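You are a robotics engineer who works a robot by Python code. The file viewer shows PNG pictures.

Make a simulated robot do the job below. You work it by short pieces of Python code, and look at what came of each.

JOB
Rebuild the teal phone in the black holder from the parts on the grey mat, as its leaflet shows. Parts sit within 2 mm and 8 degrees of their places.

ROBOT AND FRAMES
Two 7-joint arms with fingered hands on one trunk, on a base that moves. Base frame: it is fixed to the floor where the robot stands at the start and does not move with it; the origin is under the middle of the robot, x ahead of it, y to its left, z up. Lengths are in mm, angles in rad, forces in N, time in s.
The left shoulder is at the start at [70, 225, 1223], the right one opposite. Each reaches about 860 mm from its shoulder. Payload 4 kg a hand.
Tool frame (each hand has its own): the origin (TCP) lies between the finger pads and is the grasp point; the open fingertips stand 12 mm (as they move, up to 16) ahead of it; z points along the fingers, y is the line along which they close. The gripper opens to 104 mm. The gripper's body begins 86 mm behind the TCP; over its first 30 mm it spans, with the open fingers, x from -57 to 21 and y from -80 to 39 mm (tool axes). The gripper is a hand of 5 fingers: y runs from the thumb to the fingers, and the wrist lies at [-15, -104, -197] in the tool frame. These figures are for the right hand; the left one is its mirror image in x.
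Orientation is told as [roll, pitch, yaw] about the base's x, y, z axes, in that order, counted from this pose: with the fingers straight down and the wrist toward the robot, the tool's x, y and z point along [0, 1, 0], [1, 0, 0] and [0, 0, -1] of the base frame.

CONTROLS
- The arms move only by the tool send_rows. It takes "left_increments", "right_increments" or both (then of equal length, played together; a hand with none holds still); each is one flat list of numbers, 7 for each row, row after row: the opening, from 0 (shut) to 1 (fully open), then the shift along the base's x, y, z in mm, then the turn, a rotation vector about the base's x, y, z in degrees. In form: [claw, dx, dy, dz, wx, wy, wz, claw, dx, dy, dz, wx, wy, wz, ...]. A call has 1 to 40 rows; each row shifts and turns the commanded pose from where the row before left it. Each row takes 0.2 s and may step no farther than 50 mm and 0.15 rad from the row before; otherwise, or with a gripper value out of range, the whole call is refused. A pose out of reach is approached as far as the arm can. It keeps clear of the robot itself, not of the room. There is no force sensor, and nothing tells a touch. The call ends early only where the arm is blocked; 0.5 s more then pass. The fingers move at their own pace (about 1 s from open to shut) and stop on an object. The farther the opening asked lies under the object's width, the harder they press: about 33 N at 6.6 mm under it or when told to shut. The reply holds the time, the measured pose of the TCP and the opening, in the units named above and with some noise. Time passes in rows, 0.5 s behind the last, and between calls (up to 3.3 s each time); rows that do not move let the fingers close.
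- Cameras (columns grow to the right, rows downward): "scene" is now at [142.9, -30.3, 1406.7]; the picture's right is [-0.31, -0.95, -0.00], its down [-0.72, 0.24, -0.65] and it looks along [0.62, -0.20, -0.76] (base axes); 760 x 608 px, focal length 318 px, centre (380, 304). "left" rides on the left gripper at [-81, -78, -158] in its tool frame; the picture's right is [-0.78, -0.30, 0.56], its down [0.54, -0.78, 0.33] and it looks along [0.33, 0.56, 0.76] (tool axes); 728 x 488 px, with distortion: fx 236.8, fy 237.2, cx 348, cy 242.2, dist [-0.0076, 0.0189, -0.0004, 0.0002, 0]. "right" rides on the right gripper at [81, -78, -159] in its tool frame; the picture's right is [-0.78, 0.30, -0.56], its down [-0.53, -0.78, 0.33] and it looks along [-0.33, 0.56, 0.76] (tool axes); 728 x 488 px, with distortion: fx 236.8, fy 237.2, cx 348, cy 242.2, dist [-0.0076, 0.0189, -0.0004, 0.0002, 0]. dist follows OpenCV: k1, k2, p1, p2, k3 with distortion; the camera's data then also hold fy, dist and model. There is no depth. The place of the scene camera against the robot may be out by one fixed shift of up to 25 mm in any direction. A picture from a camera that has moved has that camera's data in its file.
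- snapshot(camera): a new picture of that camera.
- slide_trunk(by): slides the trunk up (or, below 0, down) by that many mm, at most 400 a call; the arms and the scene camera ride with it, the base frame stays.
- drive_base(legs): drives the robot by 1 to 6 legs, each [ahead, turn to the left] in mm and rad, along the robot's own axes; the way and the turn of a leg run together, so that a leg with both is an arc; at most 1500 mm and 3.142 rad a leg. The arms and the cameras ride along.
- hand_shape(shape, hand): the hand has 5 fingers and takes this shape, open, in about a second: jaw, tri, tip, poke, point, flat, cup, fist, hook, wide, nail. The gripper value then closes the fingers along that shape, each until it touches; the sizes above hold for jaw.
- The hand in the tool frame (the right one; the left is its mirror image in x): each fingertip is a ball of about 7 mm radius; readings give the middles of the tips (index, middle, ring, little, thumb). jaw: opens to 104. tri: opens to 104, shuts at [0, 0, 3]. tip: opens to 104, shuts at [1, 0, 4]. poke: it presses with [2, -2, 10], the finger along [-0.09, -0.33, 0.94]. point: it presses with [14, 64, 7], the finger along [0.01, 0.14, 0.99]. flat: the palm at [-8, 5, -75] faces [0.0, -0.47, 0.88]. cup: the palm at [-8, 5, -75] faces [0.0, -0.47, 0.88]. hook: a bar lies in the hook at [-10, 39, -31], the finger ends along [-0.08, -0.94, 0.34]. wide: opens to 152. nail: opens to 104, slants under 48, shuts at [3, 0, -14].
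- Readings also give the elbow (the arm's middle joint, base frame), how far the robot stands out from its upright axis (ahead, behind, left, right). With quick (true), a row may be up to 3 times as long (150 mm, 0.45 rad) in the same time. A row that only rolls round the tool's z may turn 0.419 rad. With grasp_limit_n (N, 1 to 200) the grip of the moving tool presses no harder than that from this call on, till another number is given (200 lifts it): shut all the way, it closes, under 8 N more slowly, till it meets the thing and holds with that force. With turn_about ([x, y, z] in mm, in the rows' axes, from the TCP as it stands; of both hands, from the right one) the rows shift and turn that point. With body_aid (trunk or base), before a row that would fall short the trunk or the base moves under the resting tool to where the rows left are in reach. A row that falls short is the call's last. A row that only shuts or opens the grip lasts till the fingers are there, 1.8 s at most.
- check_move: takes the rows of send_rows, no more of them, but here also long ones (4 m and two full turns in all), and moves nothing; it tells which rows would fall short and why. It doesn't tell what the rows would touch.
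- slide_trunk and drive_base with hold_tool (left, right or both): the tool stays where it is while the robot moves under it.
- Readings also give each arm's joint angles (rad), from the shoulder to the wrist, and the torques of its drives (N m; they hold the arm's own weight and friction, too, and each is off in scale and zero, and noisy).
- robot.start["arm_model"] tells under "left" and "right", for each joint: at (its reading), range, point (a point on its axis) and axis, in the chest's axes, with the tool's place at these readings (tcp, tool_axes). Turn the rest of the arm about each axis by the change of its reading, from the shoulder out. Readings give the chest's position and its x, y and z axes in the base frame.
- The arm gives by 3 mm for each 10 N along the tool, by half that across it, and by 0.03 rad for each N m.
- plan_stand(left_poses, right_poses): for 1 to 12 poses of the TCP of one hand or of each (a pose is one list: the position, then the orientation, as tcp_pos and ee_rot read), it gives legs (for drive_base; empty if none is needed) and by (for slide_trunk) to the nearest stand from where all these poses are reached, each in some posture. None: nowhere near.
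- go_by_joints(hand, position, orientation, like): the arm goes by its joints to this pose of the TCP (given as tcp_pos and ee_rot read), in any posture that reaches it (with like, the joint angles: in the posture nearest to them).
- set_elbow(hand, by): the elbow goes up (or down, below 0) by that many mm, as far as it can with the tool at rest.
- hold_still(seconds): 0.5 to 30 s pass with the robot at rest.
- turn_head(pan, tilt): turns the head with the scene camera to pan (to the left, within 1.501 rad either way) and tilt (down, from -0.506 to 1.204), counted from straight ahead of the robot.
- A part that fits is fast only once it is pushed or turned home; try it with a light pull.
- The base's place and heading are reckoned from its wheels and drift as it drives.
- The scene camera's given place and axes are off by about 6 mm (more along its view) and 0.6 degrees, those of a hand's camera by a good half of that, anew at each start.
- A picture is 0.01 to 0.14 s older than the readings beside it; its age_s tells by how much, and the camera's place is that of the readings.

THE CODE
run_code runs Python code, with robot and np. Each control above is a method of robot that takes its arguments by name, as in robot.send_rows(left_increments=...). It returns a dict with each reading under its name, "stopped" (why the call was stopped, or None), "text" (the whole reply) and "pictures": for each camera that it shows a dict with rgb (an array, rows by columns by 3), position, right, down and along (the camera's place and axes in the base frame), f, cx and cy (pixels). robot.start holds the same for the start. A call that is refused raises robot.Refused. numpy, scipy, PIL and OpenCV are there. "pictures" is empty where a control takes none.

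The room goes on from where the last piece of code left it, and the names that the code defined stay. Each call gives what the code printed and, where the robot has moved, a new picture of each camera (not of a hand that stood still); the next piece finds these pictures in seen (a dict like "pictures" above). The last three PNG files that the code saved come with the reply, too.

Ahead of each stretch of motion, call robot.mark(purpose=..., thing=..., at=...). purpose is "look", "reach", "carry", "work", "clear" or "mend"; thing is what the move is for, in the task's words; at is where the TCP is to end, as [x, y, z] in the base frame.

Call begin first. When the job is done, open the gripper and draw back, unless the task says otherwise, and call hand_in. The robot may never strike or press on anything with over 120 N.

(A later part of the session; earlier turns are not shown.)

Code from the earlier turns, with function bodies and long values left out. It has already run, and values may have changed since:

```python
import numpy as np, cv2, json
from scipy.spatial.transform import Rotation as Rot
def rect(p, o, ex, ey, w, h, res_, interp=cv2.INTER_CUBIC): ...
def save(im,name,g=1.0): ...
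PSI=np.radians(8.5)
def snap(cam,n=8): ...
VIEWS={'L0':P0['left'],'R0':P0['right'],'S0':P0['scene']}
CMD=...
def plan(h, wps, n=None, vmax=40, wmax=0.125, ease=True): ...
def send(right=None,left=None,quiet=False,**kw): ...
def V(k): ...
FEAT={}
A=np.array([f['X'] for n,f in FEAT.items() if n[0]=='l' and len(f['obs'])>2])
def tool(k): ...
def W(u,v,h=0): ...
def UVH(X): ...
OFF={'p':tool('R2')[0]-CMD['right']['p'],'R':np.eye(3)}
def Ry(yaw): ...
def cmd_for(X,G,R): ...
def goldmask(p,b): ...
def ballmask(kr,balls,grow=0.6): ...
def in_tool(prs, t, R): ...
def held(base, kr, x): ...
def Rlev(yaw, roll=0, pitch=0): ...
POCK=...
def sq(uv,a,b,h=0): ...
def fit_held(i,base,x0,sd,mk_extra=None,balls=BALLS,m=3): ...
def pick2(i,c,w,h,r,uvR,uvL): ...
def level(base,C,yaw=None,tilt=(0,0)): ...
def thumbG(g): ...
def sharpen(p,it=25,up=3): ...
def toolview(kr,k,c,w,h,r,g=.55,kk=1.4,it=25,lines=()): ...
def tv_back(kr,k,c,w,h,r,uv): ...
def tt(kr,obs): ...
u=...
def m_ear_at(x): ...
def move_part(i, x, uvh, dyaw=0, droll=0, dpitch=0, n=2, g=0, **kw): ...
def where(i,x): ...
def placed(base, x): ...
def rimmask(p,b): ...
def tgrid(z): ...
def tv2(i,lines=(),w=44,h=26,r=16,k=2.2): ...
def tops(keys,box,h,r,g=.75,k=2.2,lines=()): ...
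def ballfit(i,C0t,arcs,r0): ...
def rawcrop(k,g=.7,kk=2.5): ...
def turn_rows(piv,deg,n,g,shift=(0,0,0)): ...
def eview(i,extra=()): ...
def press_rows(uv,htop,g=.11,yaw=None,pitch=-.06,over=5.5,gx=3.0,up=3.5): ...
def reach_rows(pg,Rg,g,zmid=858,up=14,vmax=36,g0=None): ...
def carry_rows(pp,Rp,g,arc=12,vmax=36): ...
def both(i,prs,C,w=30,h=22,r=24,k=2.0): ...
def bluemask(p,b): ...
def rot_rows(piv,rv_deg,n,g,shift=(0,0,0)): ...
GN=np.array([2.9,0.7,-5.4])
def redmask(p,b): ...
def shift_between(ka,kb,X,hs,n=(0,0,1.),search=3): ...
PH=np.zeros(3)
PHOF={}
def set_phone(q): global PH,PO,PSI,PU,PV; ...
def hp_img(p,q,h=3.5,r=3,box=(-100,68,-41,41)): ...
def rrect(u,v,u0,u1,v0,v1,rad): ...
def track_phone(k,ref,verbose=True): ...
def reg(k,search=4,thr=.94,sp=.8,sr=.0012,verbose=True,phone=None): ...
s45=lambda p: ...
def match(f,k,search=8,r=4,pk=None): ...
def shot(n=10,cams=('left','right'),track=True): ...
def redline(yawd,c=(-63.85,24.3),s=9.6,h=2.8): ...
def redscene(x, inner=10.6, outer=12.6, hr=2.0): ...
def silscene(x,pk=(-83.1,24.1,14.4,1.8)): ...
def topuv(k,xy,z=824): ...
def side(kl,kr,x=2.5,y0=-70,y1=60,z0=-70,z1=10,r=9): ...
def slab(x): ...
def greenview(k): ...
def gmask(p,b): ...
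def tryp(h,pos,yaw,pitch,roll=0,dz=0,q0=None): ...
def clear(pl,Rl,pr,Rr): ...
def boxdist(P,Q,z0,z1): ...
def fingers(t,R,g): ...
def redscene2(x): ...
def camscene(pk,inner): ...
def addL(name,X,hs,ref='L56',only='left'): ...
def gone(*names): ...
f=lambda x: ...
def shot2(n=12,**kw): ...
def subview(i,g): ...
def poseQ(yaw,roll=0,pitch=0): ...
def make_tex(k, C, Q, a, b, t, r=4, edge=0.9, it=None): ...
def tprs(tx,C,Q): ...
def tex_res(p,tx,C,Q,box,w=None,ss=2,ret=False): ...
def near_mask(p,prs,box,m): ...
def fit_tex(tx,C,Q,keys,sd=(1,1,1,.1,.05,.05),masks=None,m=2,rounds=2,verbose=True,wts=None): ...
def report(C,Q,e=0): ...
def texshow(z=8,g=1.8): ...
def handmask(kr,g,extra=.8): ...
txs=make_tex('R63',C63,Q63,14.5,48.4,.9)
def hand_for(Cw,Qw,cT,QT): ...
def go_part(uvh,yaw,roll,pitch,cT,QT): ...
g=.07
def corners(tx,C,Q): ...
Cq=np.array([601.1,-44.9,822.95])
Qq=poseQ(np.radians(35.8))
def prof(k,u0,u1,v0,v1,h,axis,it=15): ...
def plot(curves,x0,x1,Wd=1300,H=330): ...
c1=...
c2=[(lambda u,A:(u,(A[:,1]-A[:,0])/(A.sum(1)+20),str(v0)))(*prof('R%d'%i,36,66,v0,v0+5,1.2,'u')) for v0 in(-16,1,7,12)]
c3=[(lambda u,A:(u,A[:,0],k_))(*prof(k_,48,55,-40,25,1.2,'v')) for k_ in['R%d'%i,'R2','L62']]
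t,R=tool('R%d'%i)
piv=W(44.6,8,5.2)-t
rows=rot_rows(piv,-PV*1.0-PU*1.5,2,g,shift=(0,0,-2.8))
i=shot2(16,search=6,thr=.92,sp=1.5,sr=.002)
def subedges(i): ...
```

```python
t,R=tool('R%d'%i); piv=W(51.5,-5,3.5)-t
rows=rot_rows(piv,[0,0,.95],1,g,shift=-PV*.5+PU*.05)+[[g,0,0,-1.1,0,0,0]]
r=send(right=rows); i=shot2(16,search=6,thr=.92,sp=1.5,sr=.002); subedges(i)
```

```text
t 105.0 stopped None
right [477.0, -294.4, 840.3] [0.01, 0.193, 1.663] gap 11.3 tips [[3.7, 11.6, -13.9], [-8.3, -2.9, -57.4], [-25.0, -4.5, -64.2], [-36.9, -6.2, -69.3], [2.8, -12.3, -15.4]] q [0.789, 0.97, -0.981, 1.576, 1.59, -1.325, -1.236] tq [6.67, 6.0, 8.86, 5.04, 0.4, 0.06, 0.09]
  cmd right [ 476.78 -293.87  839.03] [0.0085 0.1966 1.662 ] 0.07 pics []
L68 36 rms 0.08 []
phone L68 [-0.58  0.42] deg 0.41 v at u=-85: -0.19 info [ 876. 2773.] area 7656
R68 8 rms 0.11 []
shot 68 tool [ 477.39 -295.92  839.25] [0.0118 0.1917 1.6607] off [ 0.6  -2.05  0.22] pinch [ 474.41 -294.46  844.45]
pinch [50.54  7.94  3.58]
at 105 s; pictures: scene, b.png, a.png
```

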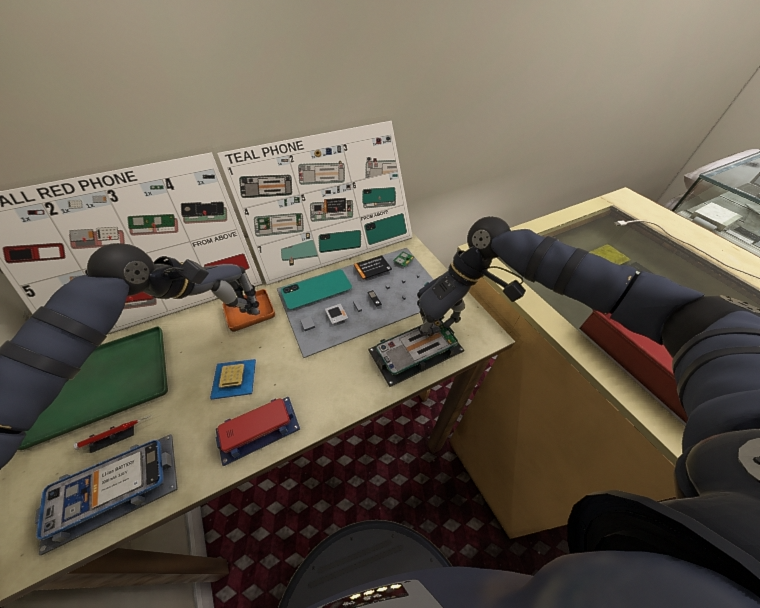

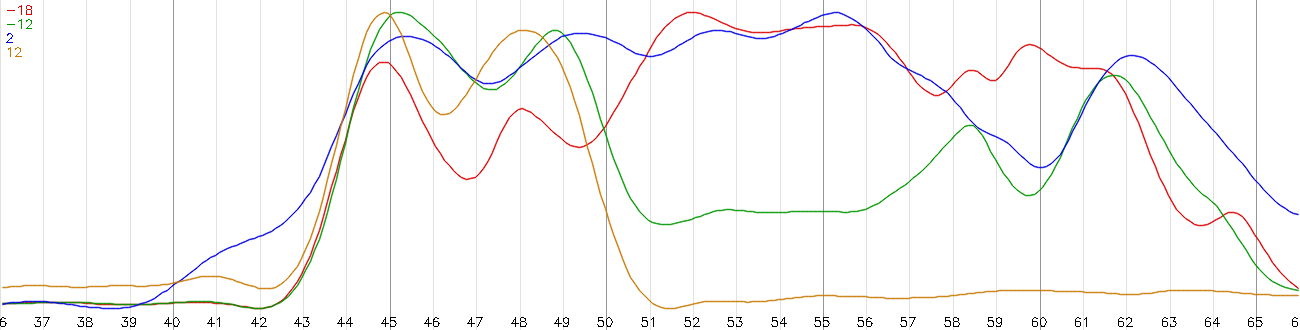

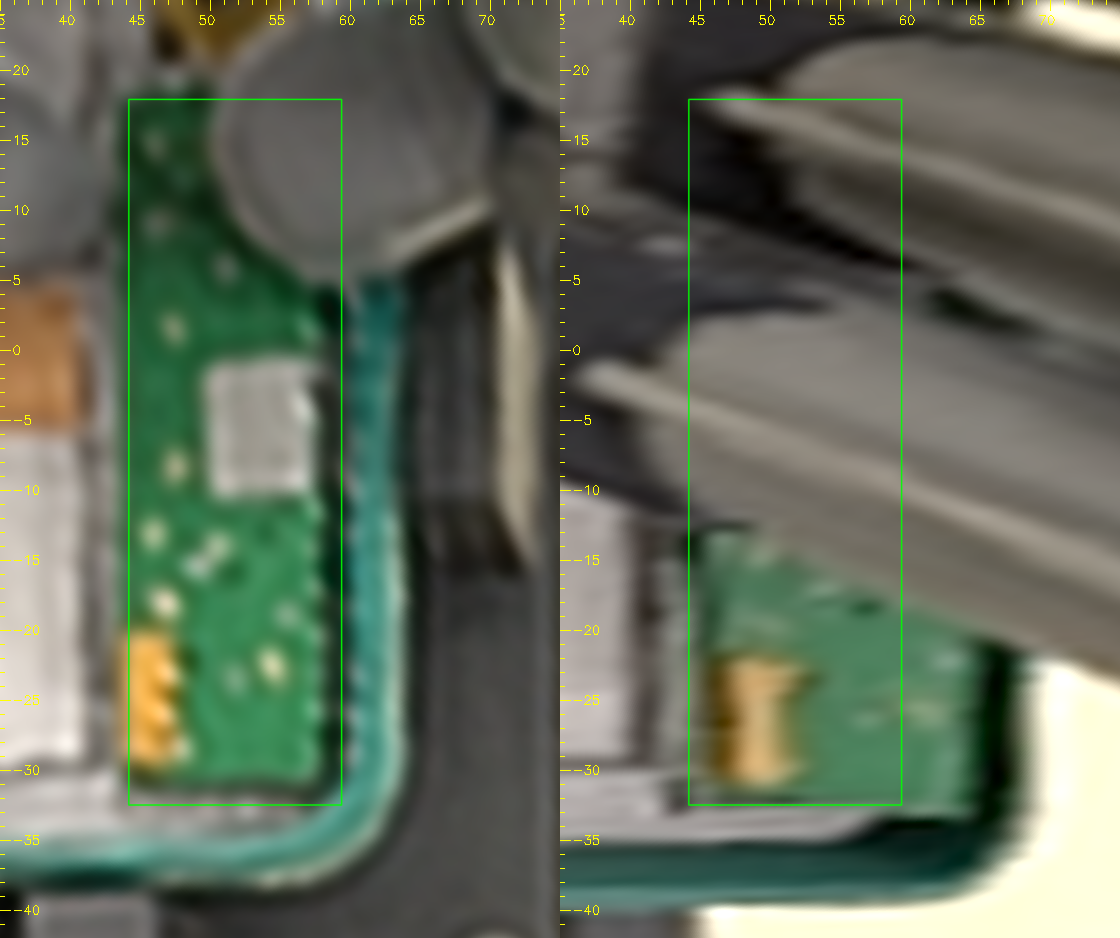

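```python
r=send(right=[[g,*(PU*.1+[0,0,.35]),0,0,0],[.155,0,0,0.1,0,0,0]]); i=shot2(16,search=6,thr=.92,sp=1.5,sr=.002); subedges(i)
```

```text
t 105.9 stopped None
right [476.3, -295.2, 839.9] [0.01, 0.193, 1.663] gap 14.9 tips [[4.0, 13.4, -14.0], [-8.3, -2.9, -57.4], [-25.0, -4.5, -64.2], [-36.9, -6.2, -69.3], [3.1, -16.3, -15.0]] q [0.789, 0.972, -0.981, 1.578, 1.59, -1.325, -1.236] tq [6.77, 6.29, 9.29, 4.66, 0.45, 0.01, 0.01]
  cmd right [ 476.8  -293.96  839.48] [0.0085 0.1966 1.662 ] 0.155 pics []
L69 36 rms 0.08 []
phone L69 [-0.59  0.42] deg 0.41 v at u=-85: -0.19 info [ 852. 2825.] area 7542
R69 8 rms 0.09 []
shot 69 tool [ 477.25 -296.09  839.2 ] [0.0118 0.1918 1.6602] off [ 0.45 -2.12 -0.28] pinch [ 474.27 -294.63  844.4 ]
pinch [50.69  7.78  3.54]
at 106 s; pictures: scene, right, b.png, a.png
```

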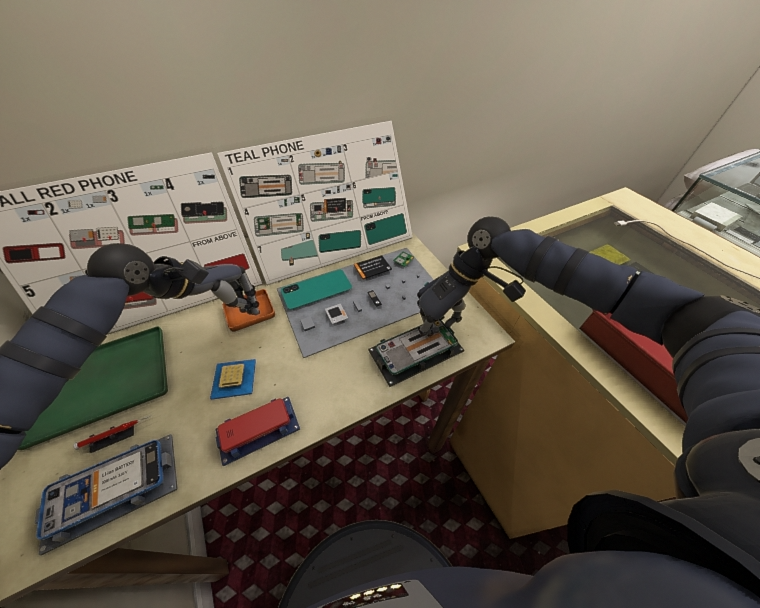

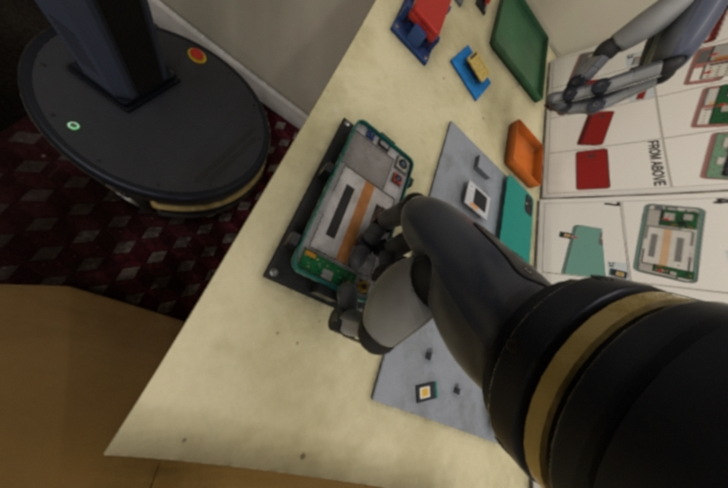

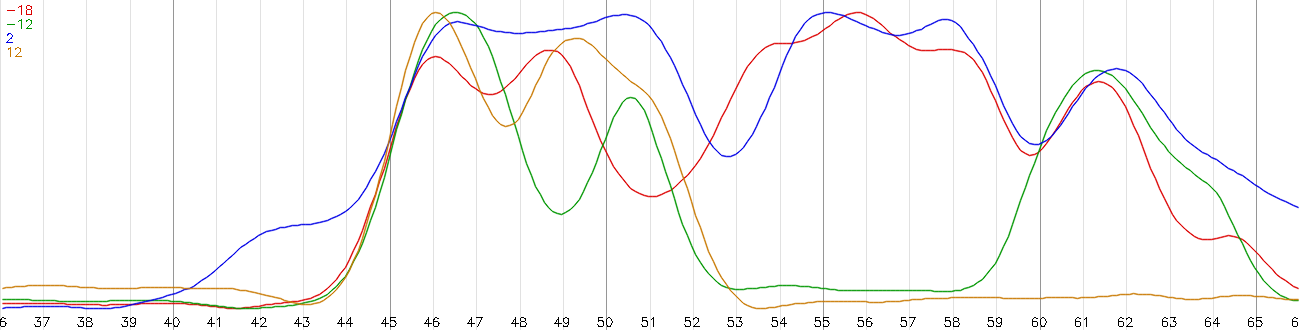

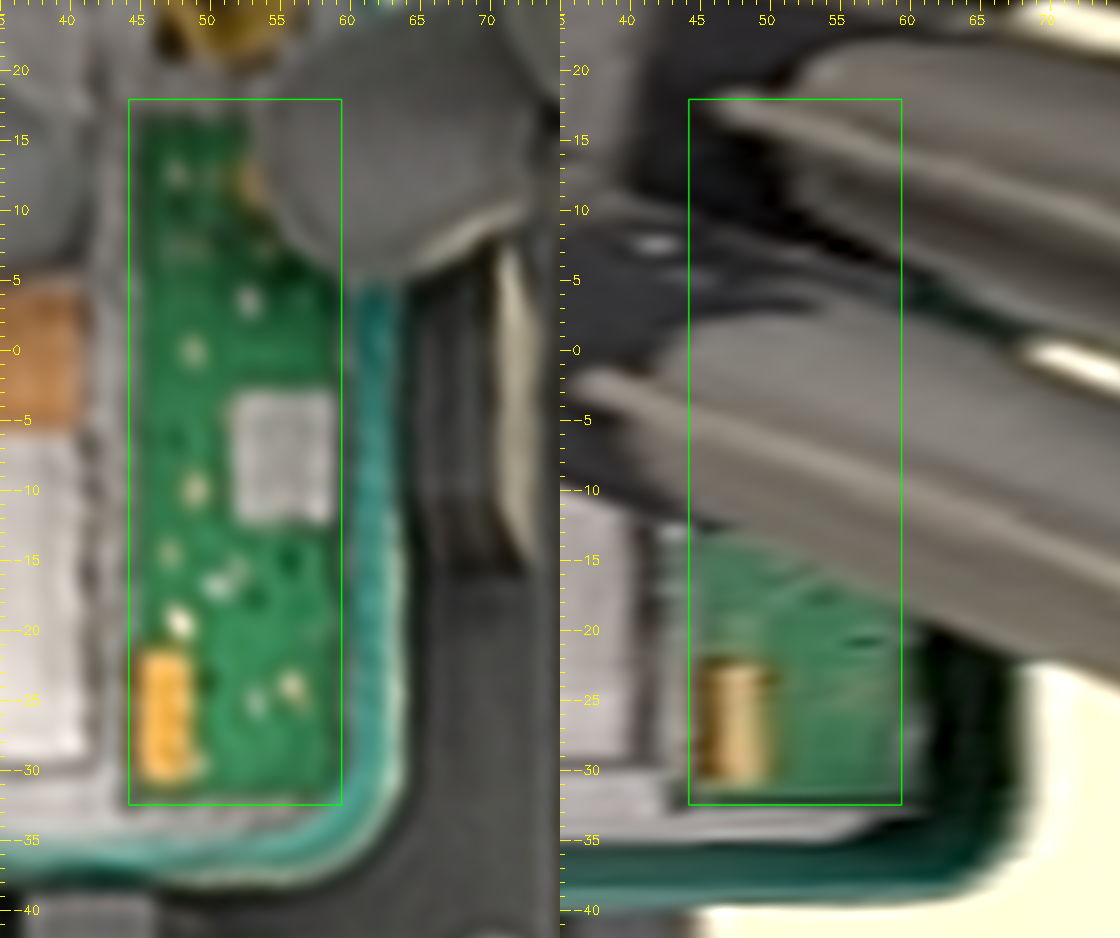

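```python
g=.28; Gp=np.array([3.0,19.6,-5.3]); Rq=Rlev(PSI+np.radians(86),0,np.radians(3)); OFF['p']=np.array([.4,-2.2,-.6])
pt=cmd_for(W(51.6,-7.4,2.0),Gp,Rq); a=CMD['right']['p']; z=a[2]+5.5
rows=plan('right',[(a+[0,-.3,5],None,.17),(np.r_[pt[:2],z],Rq,g)],n=5); dz=(pt[2]-6.0-z)/4
rows=np.vstack([rows]+[[g,0,0,dz,0,0,0]]*4); print(np.round(rows,2))
robot.mark(purpose='work',thing='press the sub-board home',at=[float(v) for v in a+rows[:,1:4].sum(0)])
r=send(right=rows,grasp_limit_n=15); i=shot2(16,search=6,thr=.92,sp=1.5,sr=.002); t,R=tool('R%d'%i); print(UVH(t+R@Gp).round(2))
save(np.hstack([tops(['R%d'%j,'L%d'%j],(38,68,-42,25),1.2,11,k=1.8) for j in(i-1,i)]),'a.png')
```

```text
[[ 0.17  0.   -0.24  4.83  0.    0.    0.  ]
 [ 0.2  -0.89 -1.95  0.43  2.07  0.08  0.17]
 [ 0.23 -3.4  -5.69  0.18  2.58  0.1   0.22]
 [ 0.26 -4.84 -7.78  0.06  2.27  0.09  0.19]
 [ 0.28 -3.59 -5.74  0.01  1.35  0.05  0.11]
 [ 0.28  0.    0.   -2.95  0.    0.    0.  ]
 [ 0.28  0.    0.   -2.95  0.    0.    0.  ]
 [ 0.28  0.    0.   -2.95  0.    0.    0.  ]
 [ 0.28  0.    0.   -2.95  0.    0.    0.  ]]
t 108.2 stopped None
right [465.7, -315.0, 838.3] [-0.005, 0.051, 1.669] gap 29.3 tips [[2.6, 19.8, -15.9], [-8.2, -3.9, -46.7], [-25.0, -7.1, -55.4], [-36.5, -7.5, -62.2], [2.1, -22.2, -14.7]] q [0.702, 1.037, -0.908, 1.52, 1.768, -1.3, -1.428] tq [4.58, 7.29, 6.13, 1.93, -0.24, 0.03, -0.17]
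  cmd right [ 464.09 -315.36  833.2 ] [-0.      0.0524  1.6731] 0.28 pics []
L70 36 rms 0.12 [('ris5', [-0.7, -0.0])]
phone L70 [-0.54  0.43] deg 0.42 v at u=-85: -0.19 info [1127. 3239.] area 8522
R70 9 rms 0.15 []
shot 70 tool [ 464.74 -315.83  837.17] [-1.0000e-04  4.9500e-02  1.6664e+00] off [ 0.65 -0.47  3.97] pinch [ 461.76 -315.15  842.52]
[49.9  -6.74  0.63]
at 108 s; pictures: scene, right, a.png
```

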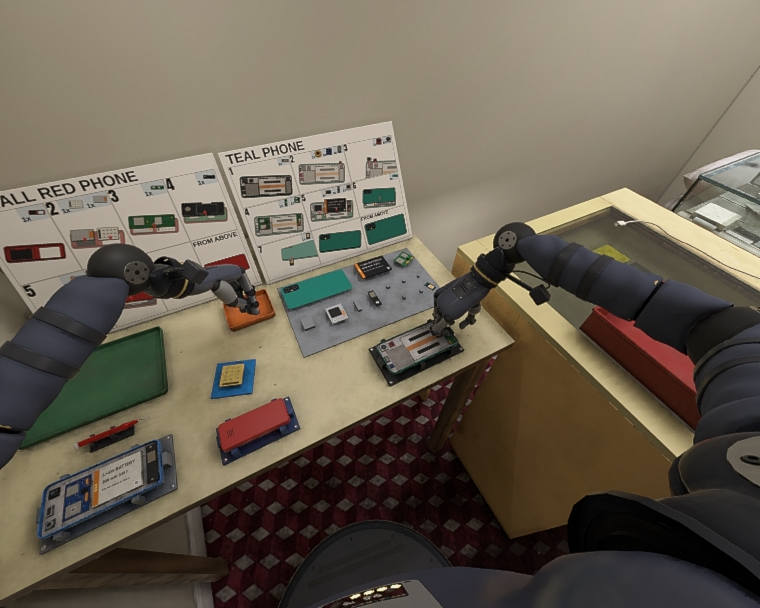

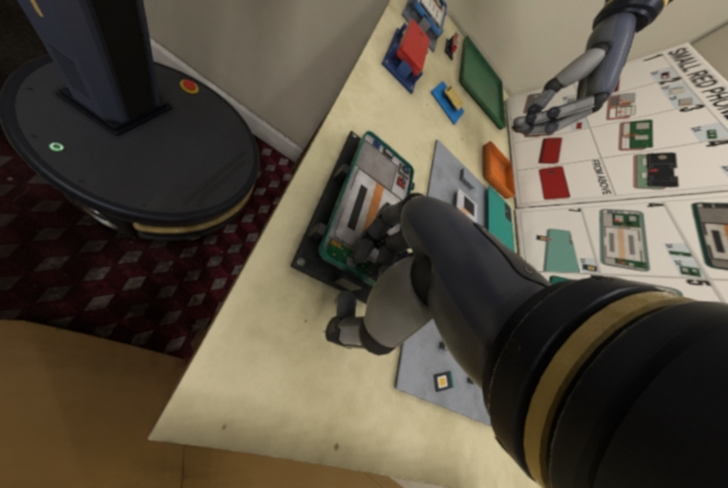

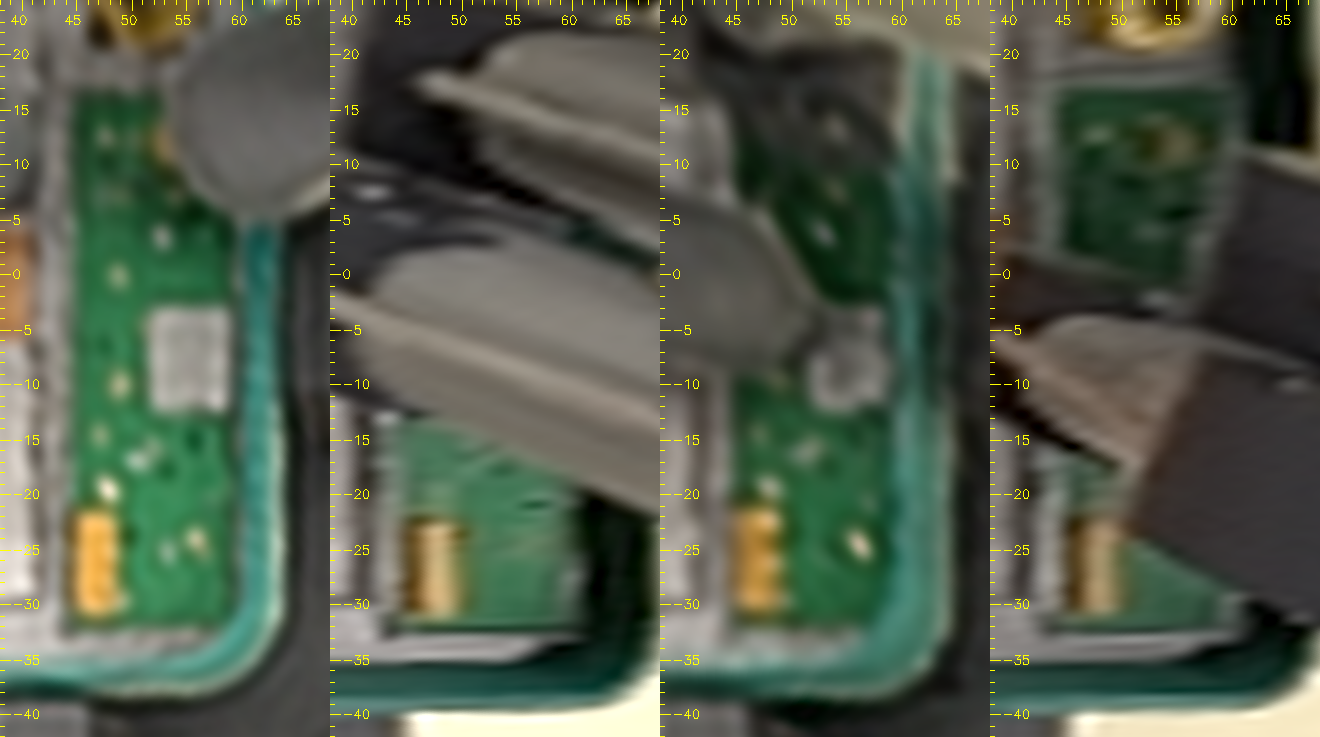

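```python
VIEWS['L70b']=snap('left',40); reg('L70b'); track_phone('L70b','L62')
gr=lambda u,A,l:(u,(A[:,1]-A[:,0])/(A.sum(1)+20),l)
c1=[gr(*prof('L70b',36,66,3,9,1.2,'u'),'L70 far'),gr(*prof('L69',36,66,-21,-16,1.2,'u'),'L69 near'),gr(*prof('R69',36,66,-21,-13,1.2,'u'),'R69'),gr(*prof('L62',36,66,-21,-13,1.2,'u'),'L62 empty')]
go=lambda u,A,l:(u,(A[:,0]-A[:,2]),l)
c2=[go(*prof(k_,36,66,-30,-25,1.2,'u'),k_) for k_ in['L68','L69','L70b','R69','R70']]
save(np.vstack([plot(c1,36,66),plot(c2,36,66)]),'a.png')
print(UVH(V('L70b')['position']),UVH(V('R69')['position']))
for ks,Cc,Qc,hm in((['R63','L63'],Cq,Qq,handmask('R63',27.7)),(['R69','L69'],W(52.1,-7.6,2),poseQ(PSI),handmask('R69',15,1.5)),(['R70','L70b'],W(52.1,-7.6,2),poseQ(PSI),handmask('R70',29,1.5))):
    fit_tex(txs,Cc,Qc,ks,sd=(1,1,1,.004,.004,.03),masks=hm)
```

```text
L70b 36 rms 0.12 [('ris5', [-0.7, -0.0])]
phone L70b [-0.54  0.43] deg 0.42 v at u=-85: -0.19 info [1127. 3243.] area 8532
[-331.8600209   114.81710557  242.16800975] [ 96.1230143  -70.38470944 171.53560483]
top centre [601.11 -44.88 822.92] uvh [-173.67  175.52  -17.94] yaw 35.71 (to phone 25.84) left-up 0.7 far-down 0.0 err 4.8
top centre [ 458.7  -298.99  842.54] uvh [52.28 -8.33  1.68] yaw 10.58 (to phone 0.71) left-up 0.6 far-down -0.2 err 5.8
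top centre [ 458.84 -299.27  842.38] uvh [52.58 -8.24  1.52] yaw 10.24 (to phone 0.37) left-up 0.0 far-down 0.4 err 5.1
at 108 s; pictures: a.png
```

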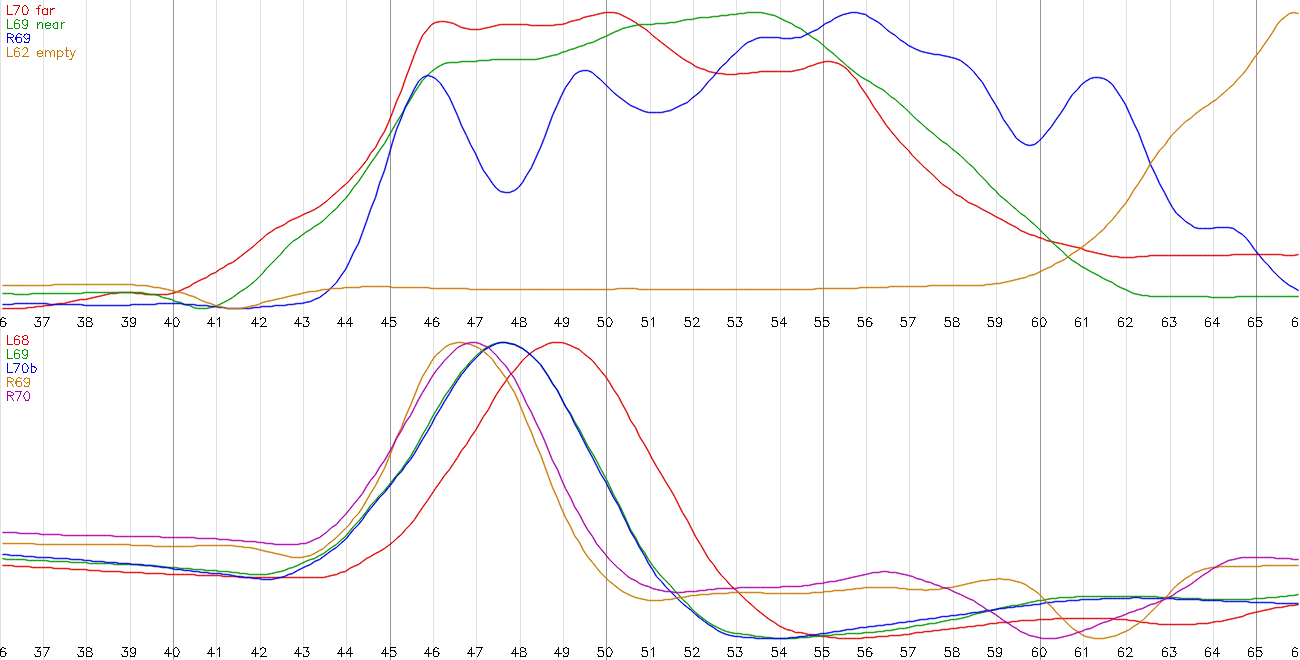

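```python
r=send(right=[[g,0,0,-1.8,0,0,0],[g,0,0,-1.7,0,0,0]]); i=shot2(30,search=6,thr=.92,sp=1.5,sr=.002); t,R=tool('R%d'%i); print(UVH(t+R@Gp).round(2),FEAT['dirt1']['X'])
c2=[go(*prof(k_,36,66,-30,-25,1.2,'u'),k_) for k_ in['L69','L70b','L%d'%i]]
save(plot(c2,36,66),'a.png'); save(np.hstack([tops(['R%d'%j,'L%d'%j],(38,68,-42,25),1.2,11,k=1.8) for j in(i-1,i)]),'b.png')
```

```text
t 109.0 stopped None
right [466.1, -314.8, 838.3] [-0.006, 0.045, 1.667] gap 29.1 tips [[2.6, 19.8, -15.9], [-8.2, -3.9, -46.7], [-25.0, -7.1, -55.4], [-36.5, -7.5, -62.2], [2.1, -22.2, -14.7]] q [0.7, 1.035, -0.906, 1.513, 1.775, -1.3, -1.433] tq [2.92, 6.47, 2.88, 1.06, -0.85, 0.0, -0.28]
  cmd right [ 464.09 -315.36  829.7 ] [-0.      0.0524  1.6731] 0.28 pics []
L71 36 rms 0.12 []
phone L71 [-0.6   0.41] deg 0.43 v at u=-85: -0.23 info [1033. 3077.] area 8564
R71 11 rms 0.13 []
shot 71 tool [ 465.45 -316.26  838.33] [-0.0022  0.043   1.6648] off [ 1.36 -0.9   8.64] pinch [ 462.46 -315.6   843.69]
[50.52 -6.09  1.92] [556.85809617 -49.28834425 821.95392305]
at 117 s; pictures: scene, a.png, b.png
```

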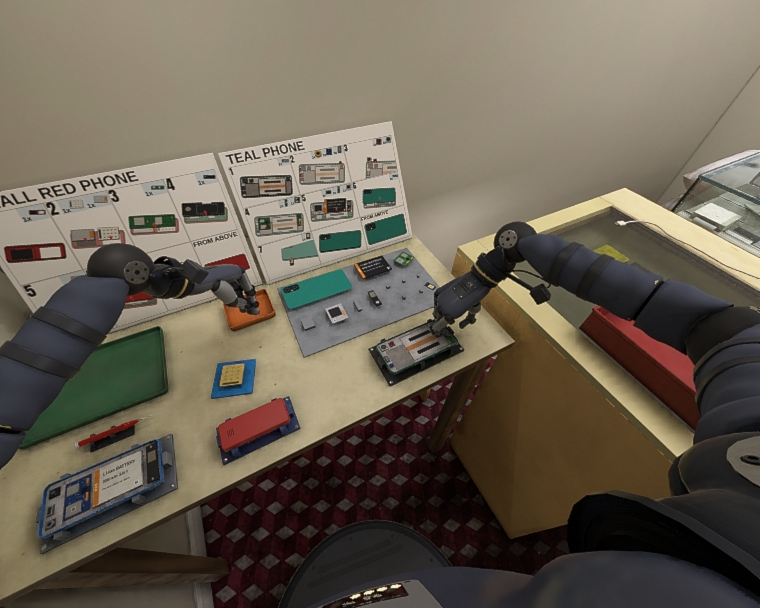

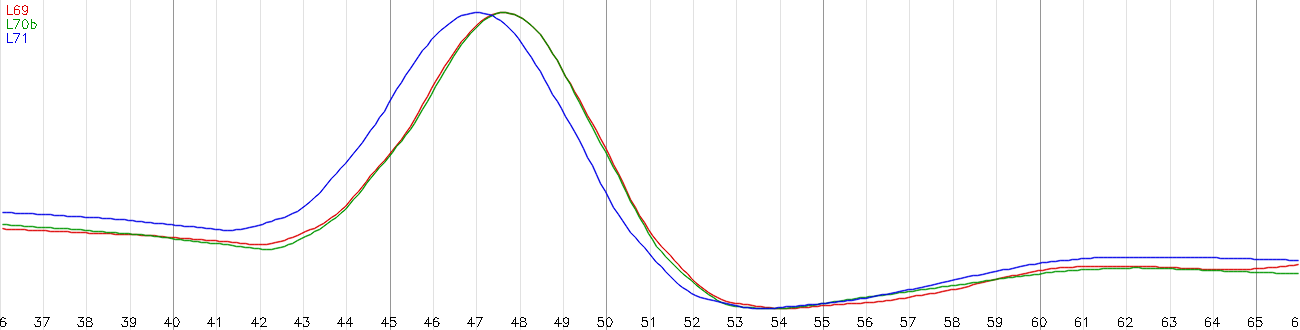

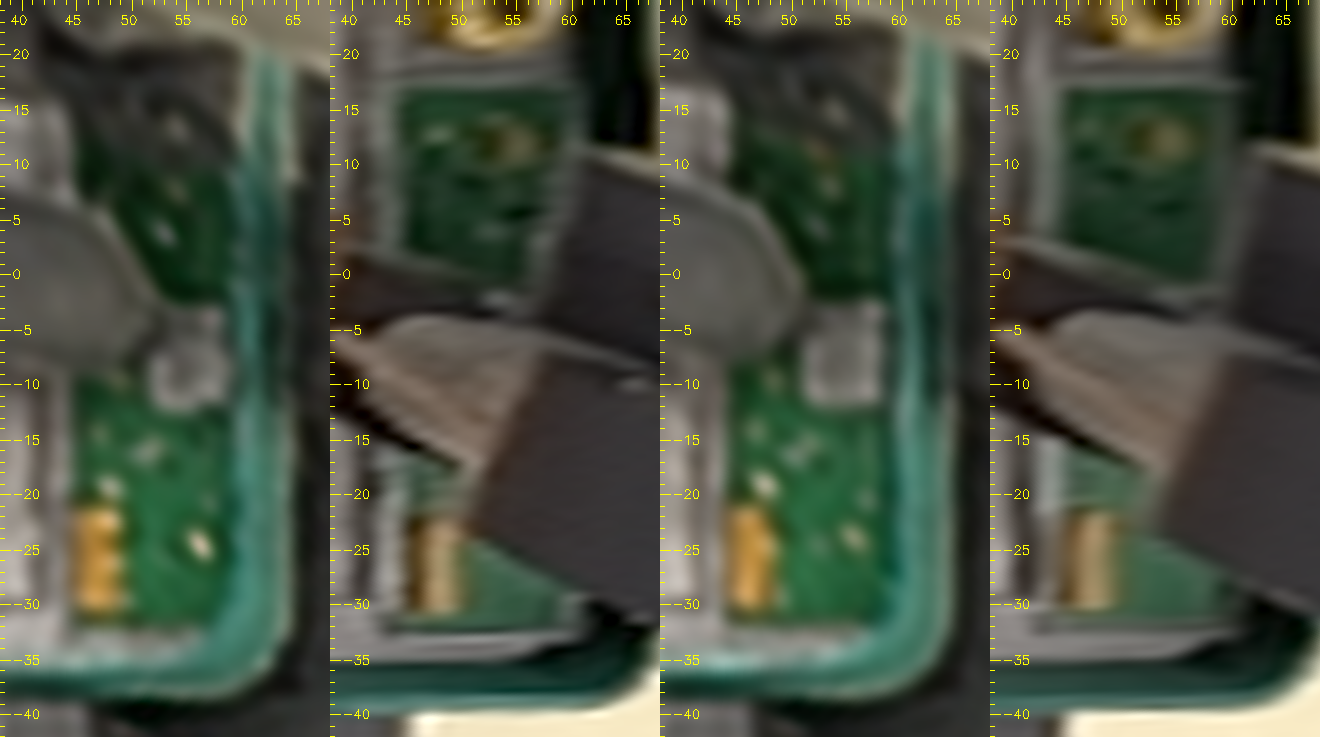

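```python
robot.mark(purpose='clear',thing='sub-board',at=[float(v) for v in CMD['right']['p']+[6,0,26]])
r=send(right=[[g,0,0,12,0,0,0],[g,6,1,14,0,0,0]]); i=shot2(24,search=6,thr=.92,sp=1.5,sr=.002)
for ks,hm in((['R69','L69'],handmask('R69',15,1.5)),(['R%d'%i,'L%d'%i],handmask('R%d'%i,29,1.5))):
    fit_tex(txs,W(52.1,-7.9,1.6),poseQ(PSI),ks,sd=(1,1,1,.004,.004,.03),masks=hm)
c2=[go(*prof(k_,36,66,-30,-25,1.2,'u'),k_) for k_ in['L69','L71','L%d'%i,'R69','R71','R%d'%i]]
save(plot(c2,36,66),'a.png'); save(np.hstack([tops(['R%d'%j,'L%d'%j],(38,68,-42,25),1.2,11,k=1.8,lines=[(sq(POCK['sub'],15.2,50.4,1.2),(0,255,0))]) for j in(69,i)]),'b.png')
```

```text
t 118.1 stopped None
right [470.6, -314.3, 856.5] [0.001, 0.054, 1.67] gap 32.0 tips [[0.8, 23.9, -11.9], [-8.1, -4.6, -47.6], [-25.0, -7.1, -55.4], [-36.5, -7.5, -62.2], [1.4, -23.3, -15.0]] q [0.733, 1.04, -0.895, 1.534, 1.772, -1.339, -1.395] tq [7.06, 6.46, 10.02, 3.95, 0.64, -0.13, 0.0]
  cmd right [ 470.09 -314.36  855.7 ] [-0.      0.0524  1.6731] 0.28 pics []
L72 35 rms 0.09 []
phone L72 [-0.58  0.4 ] deg 0.39 v at u=-85: -0.18 info [ 904. 3300.] area 8427
R72 9 rms 0.07 []
shot 72 tool [ 470.39 -315.78  855.7 ] [0.0034 0.0523 1.6674] off [ 0.31 -1.42  0.  ] pinch [ 467.43 -315.08  861.06]
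top centre [ 458.69 -299.01  842.57] uvh [52.33 -8.29  1.71] yaw 10.54 (to phone 0.70) left-up 0.6 far-down -0.3 err 5.8
top centre [ 459.02 -298.61  842.57] uvh [51.99 -7.9   1.71] yaw 10.40 (to phone 0.56) left-up 1.5 far-down 0.4 err 6.1
at 118 s; pictures: scene, right, a.png, b.png
```

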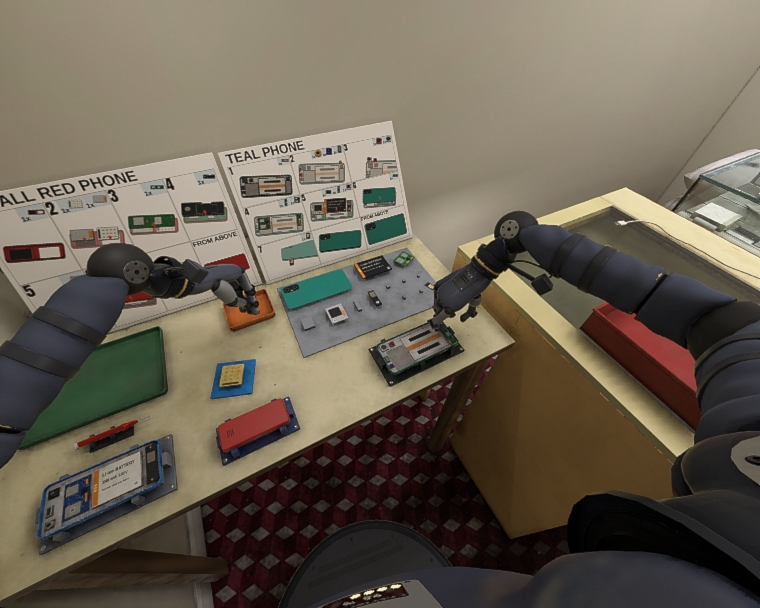

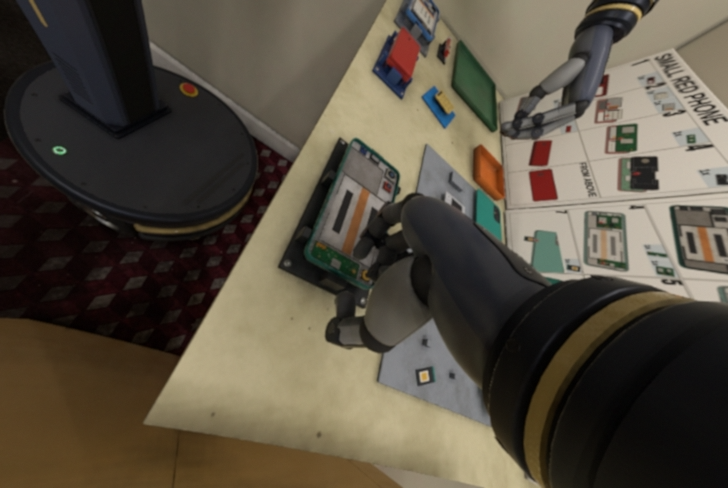

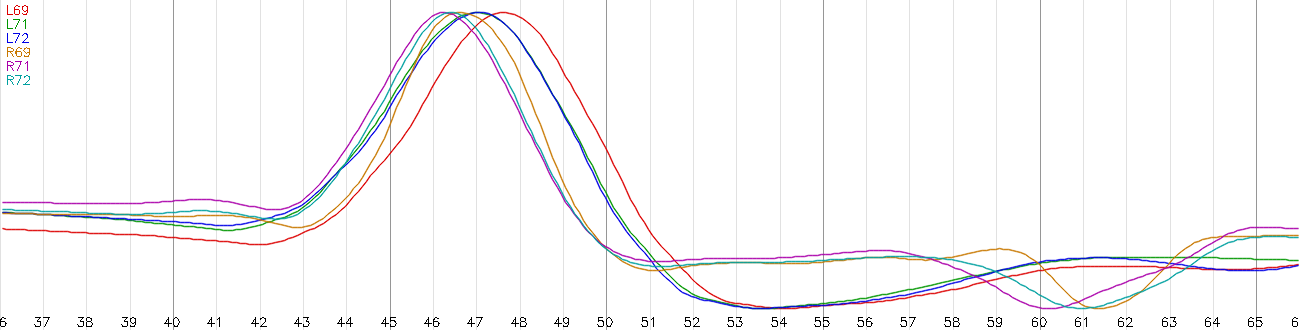

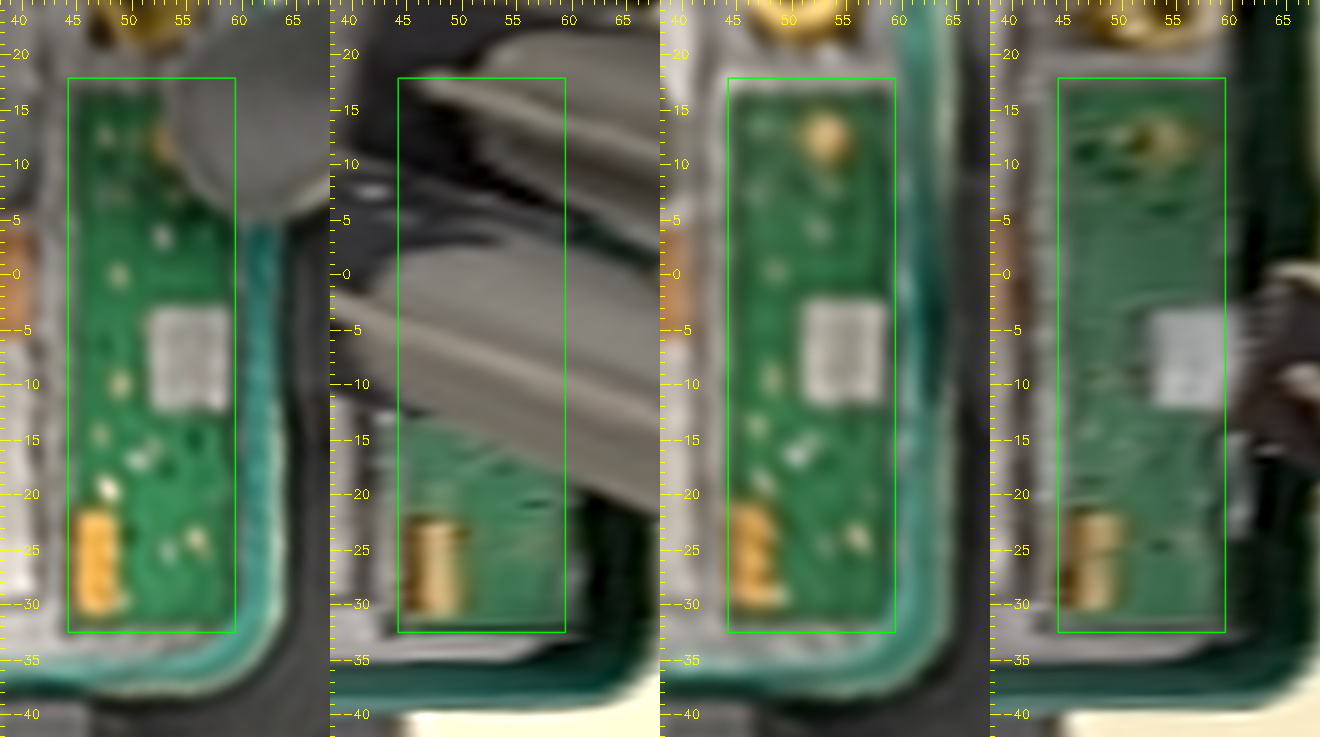

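```python
OFF['p']=np.array([.4,-1.6,-.4]); Gp=np.array([3.0,21,-5.3]); pt=cmd_for(W(51.6,-6.5,2.3),Gp,CMD['right']['R']); a=CMD['right']['p']
rows=np.vstack([plan('right',[(pt+[0,0,5],None,g),(pt+[0,0,-2.6],None,g)],n=4),[[g,*(-PV*1.4),0,0,0]]*2]); print(np.round(rows,1))
robot.mark(purpose='work',thing='light pull to check the sub-board',at=[float(v) for v in a+rows[:,1:4].sum(0)])
r=send(right=rows); i=shot2(16,search=6,thr=.92,sp=1.5,sr=.002); t,R=tool('R%d'%i); print(UVH(t+R@Gp).round(2))
c2=[go(*prof(k_,46,49,-40,-10,1.2,'v'),k_) for k_ in['L69','L72','L%d'%i,'R69','R72','R%d'%i]]
save(plot(c2,-40,-10),'a.png'); save(np.hstack([tops(['R%d'%j,'L%d'%j],(38,68,-42,25),1.2,11,k=1.8,lines=[(sq(POCK['sub'],15.2,50.4,1.2),(0,255,0))]) for j in(72,i)]),'b.png')
```

```text
[[ 0.3 -2.4 -1.4 -3.6  0.   0.   0. ]
 [ 0.3 -2.5 -1.4 -5.9  0.   0.   0. ]
 [ 0.3 -0.2 -0.1 -5.9  0.   0.   0. ]
 [ 0.3  0.   0.  -3.5  0.   0.   0. ]
 [ 0.3 -1.4 -0.2 -0.   0.   0.   0. ]
 [ 0.3 -1.4 -0.2 -0.   0.   0.   0. ]]
t 119.8 stopped None
right [462.8, -318.6, 839.1] [-0.002, 0.054, 1.673] gap 29.1 tips [[1.8, 20.2, -14.0], [-8.2, -4.2, -47.0], [-25.0, -7.1, -55.4], [-36.5, -7.5, -62.2], [1.9, -22.5, -14.9]] q [0.693, 1.044, -0.895, 1.529, 1.768, -1.306, -1.424] tq [5.74, 7.66, 7.69, 3.99, 0.28, -0.16, 0.01]
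  cmd right [ 462.33 -317.69  836.77] [-0.      0.0524  1.6731] 0.28 pics []
L73 37 rms 0.12 [('spot4_2', [0.7, -0.1])]
phone L73 [-0.52  0.26] deg 0.29 v at u=-85: -0.16 info [1150. 3115.] area 8702
R73 10 rms 0.1 []
shot 73 tool [ 462.92 -318.9   838.64] [0.0028 0.0498 1.6663] off [ 0.59 -1.2   1.87] pinch [ 459.95 -318.21  844.  ]
[51.21 -8.65  2.03]
at 121 s; pictures: scene, right, a.png, b.png
```

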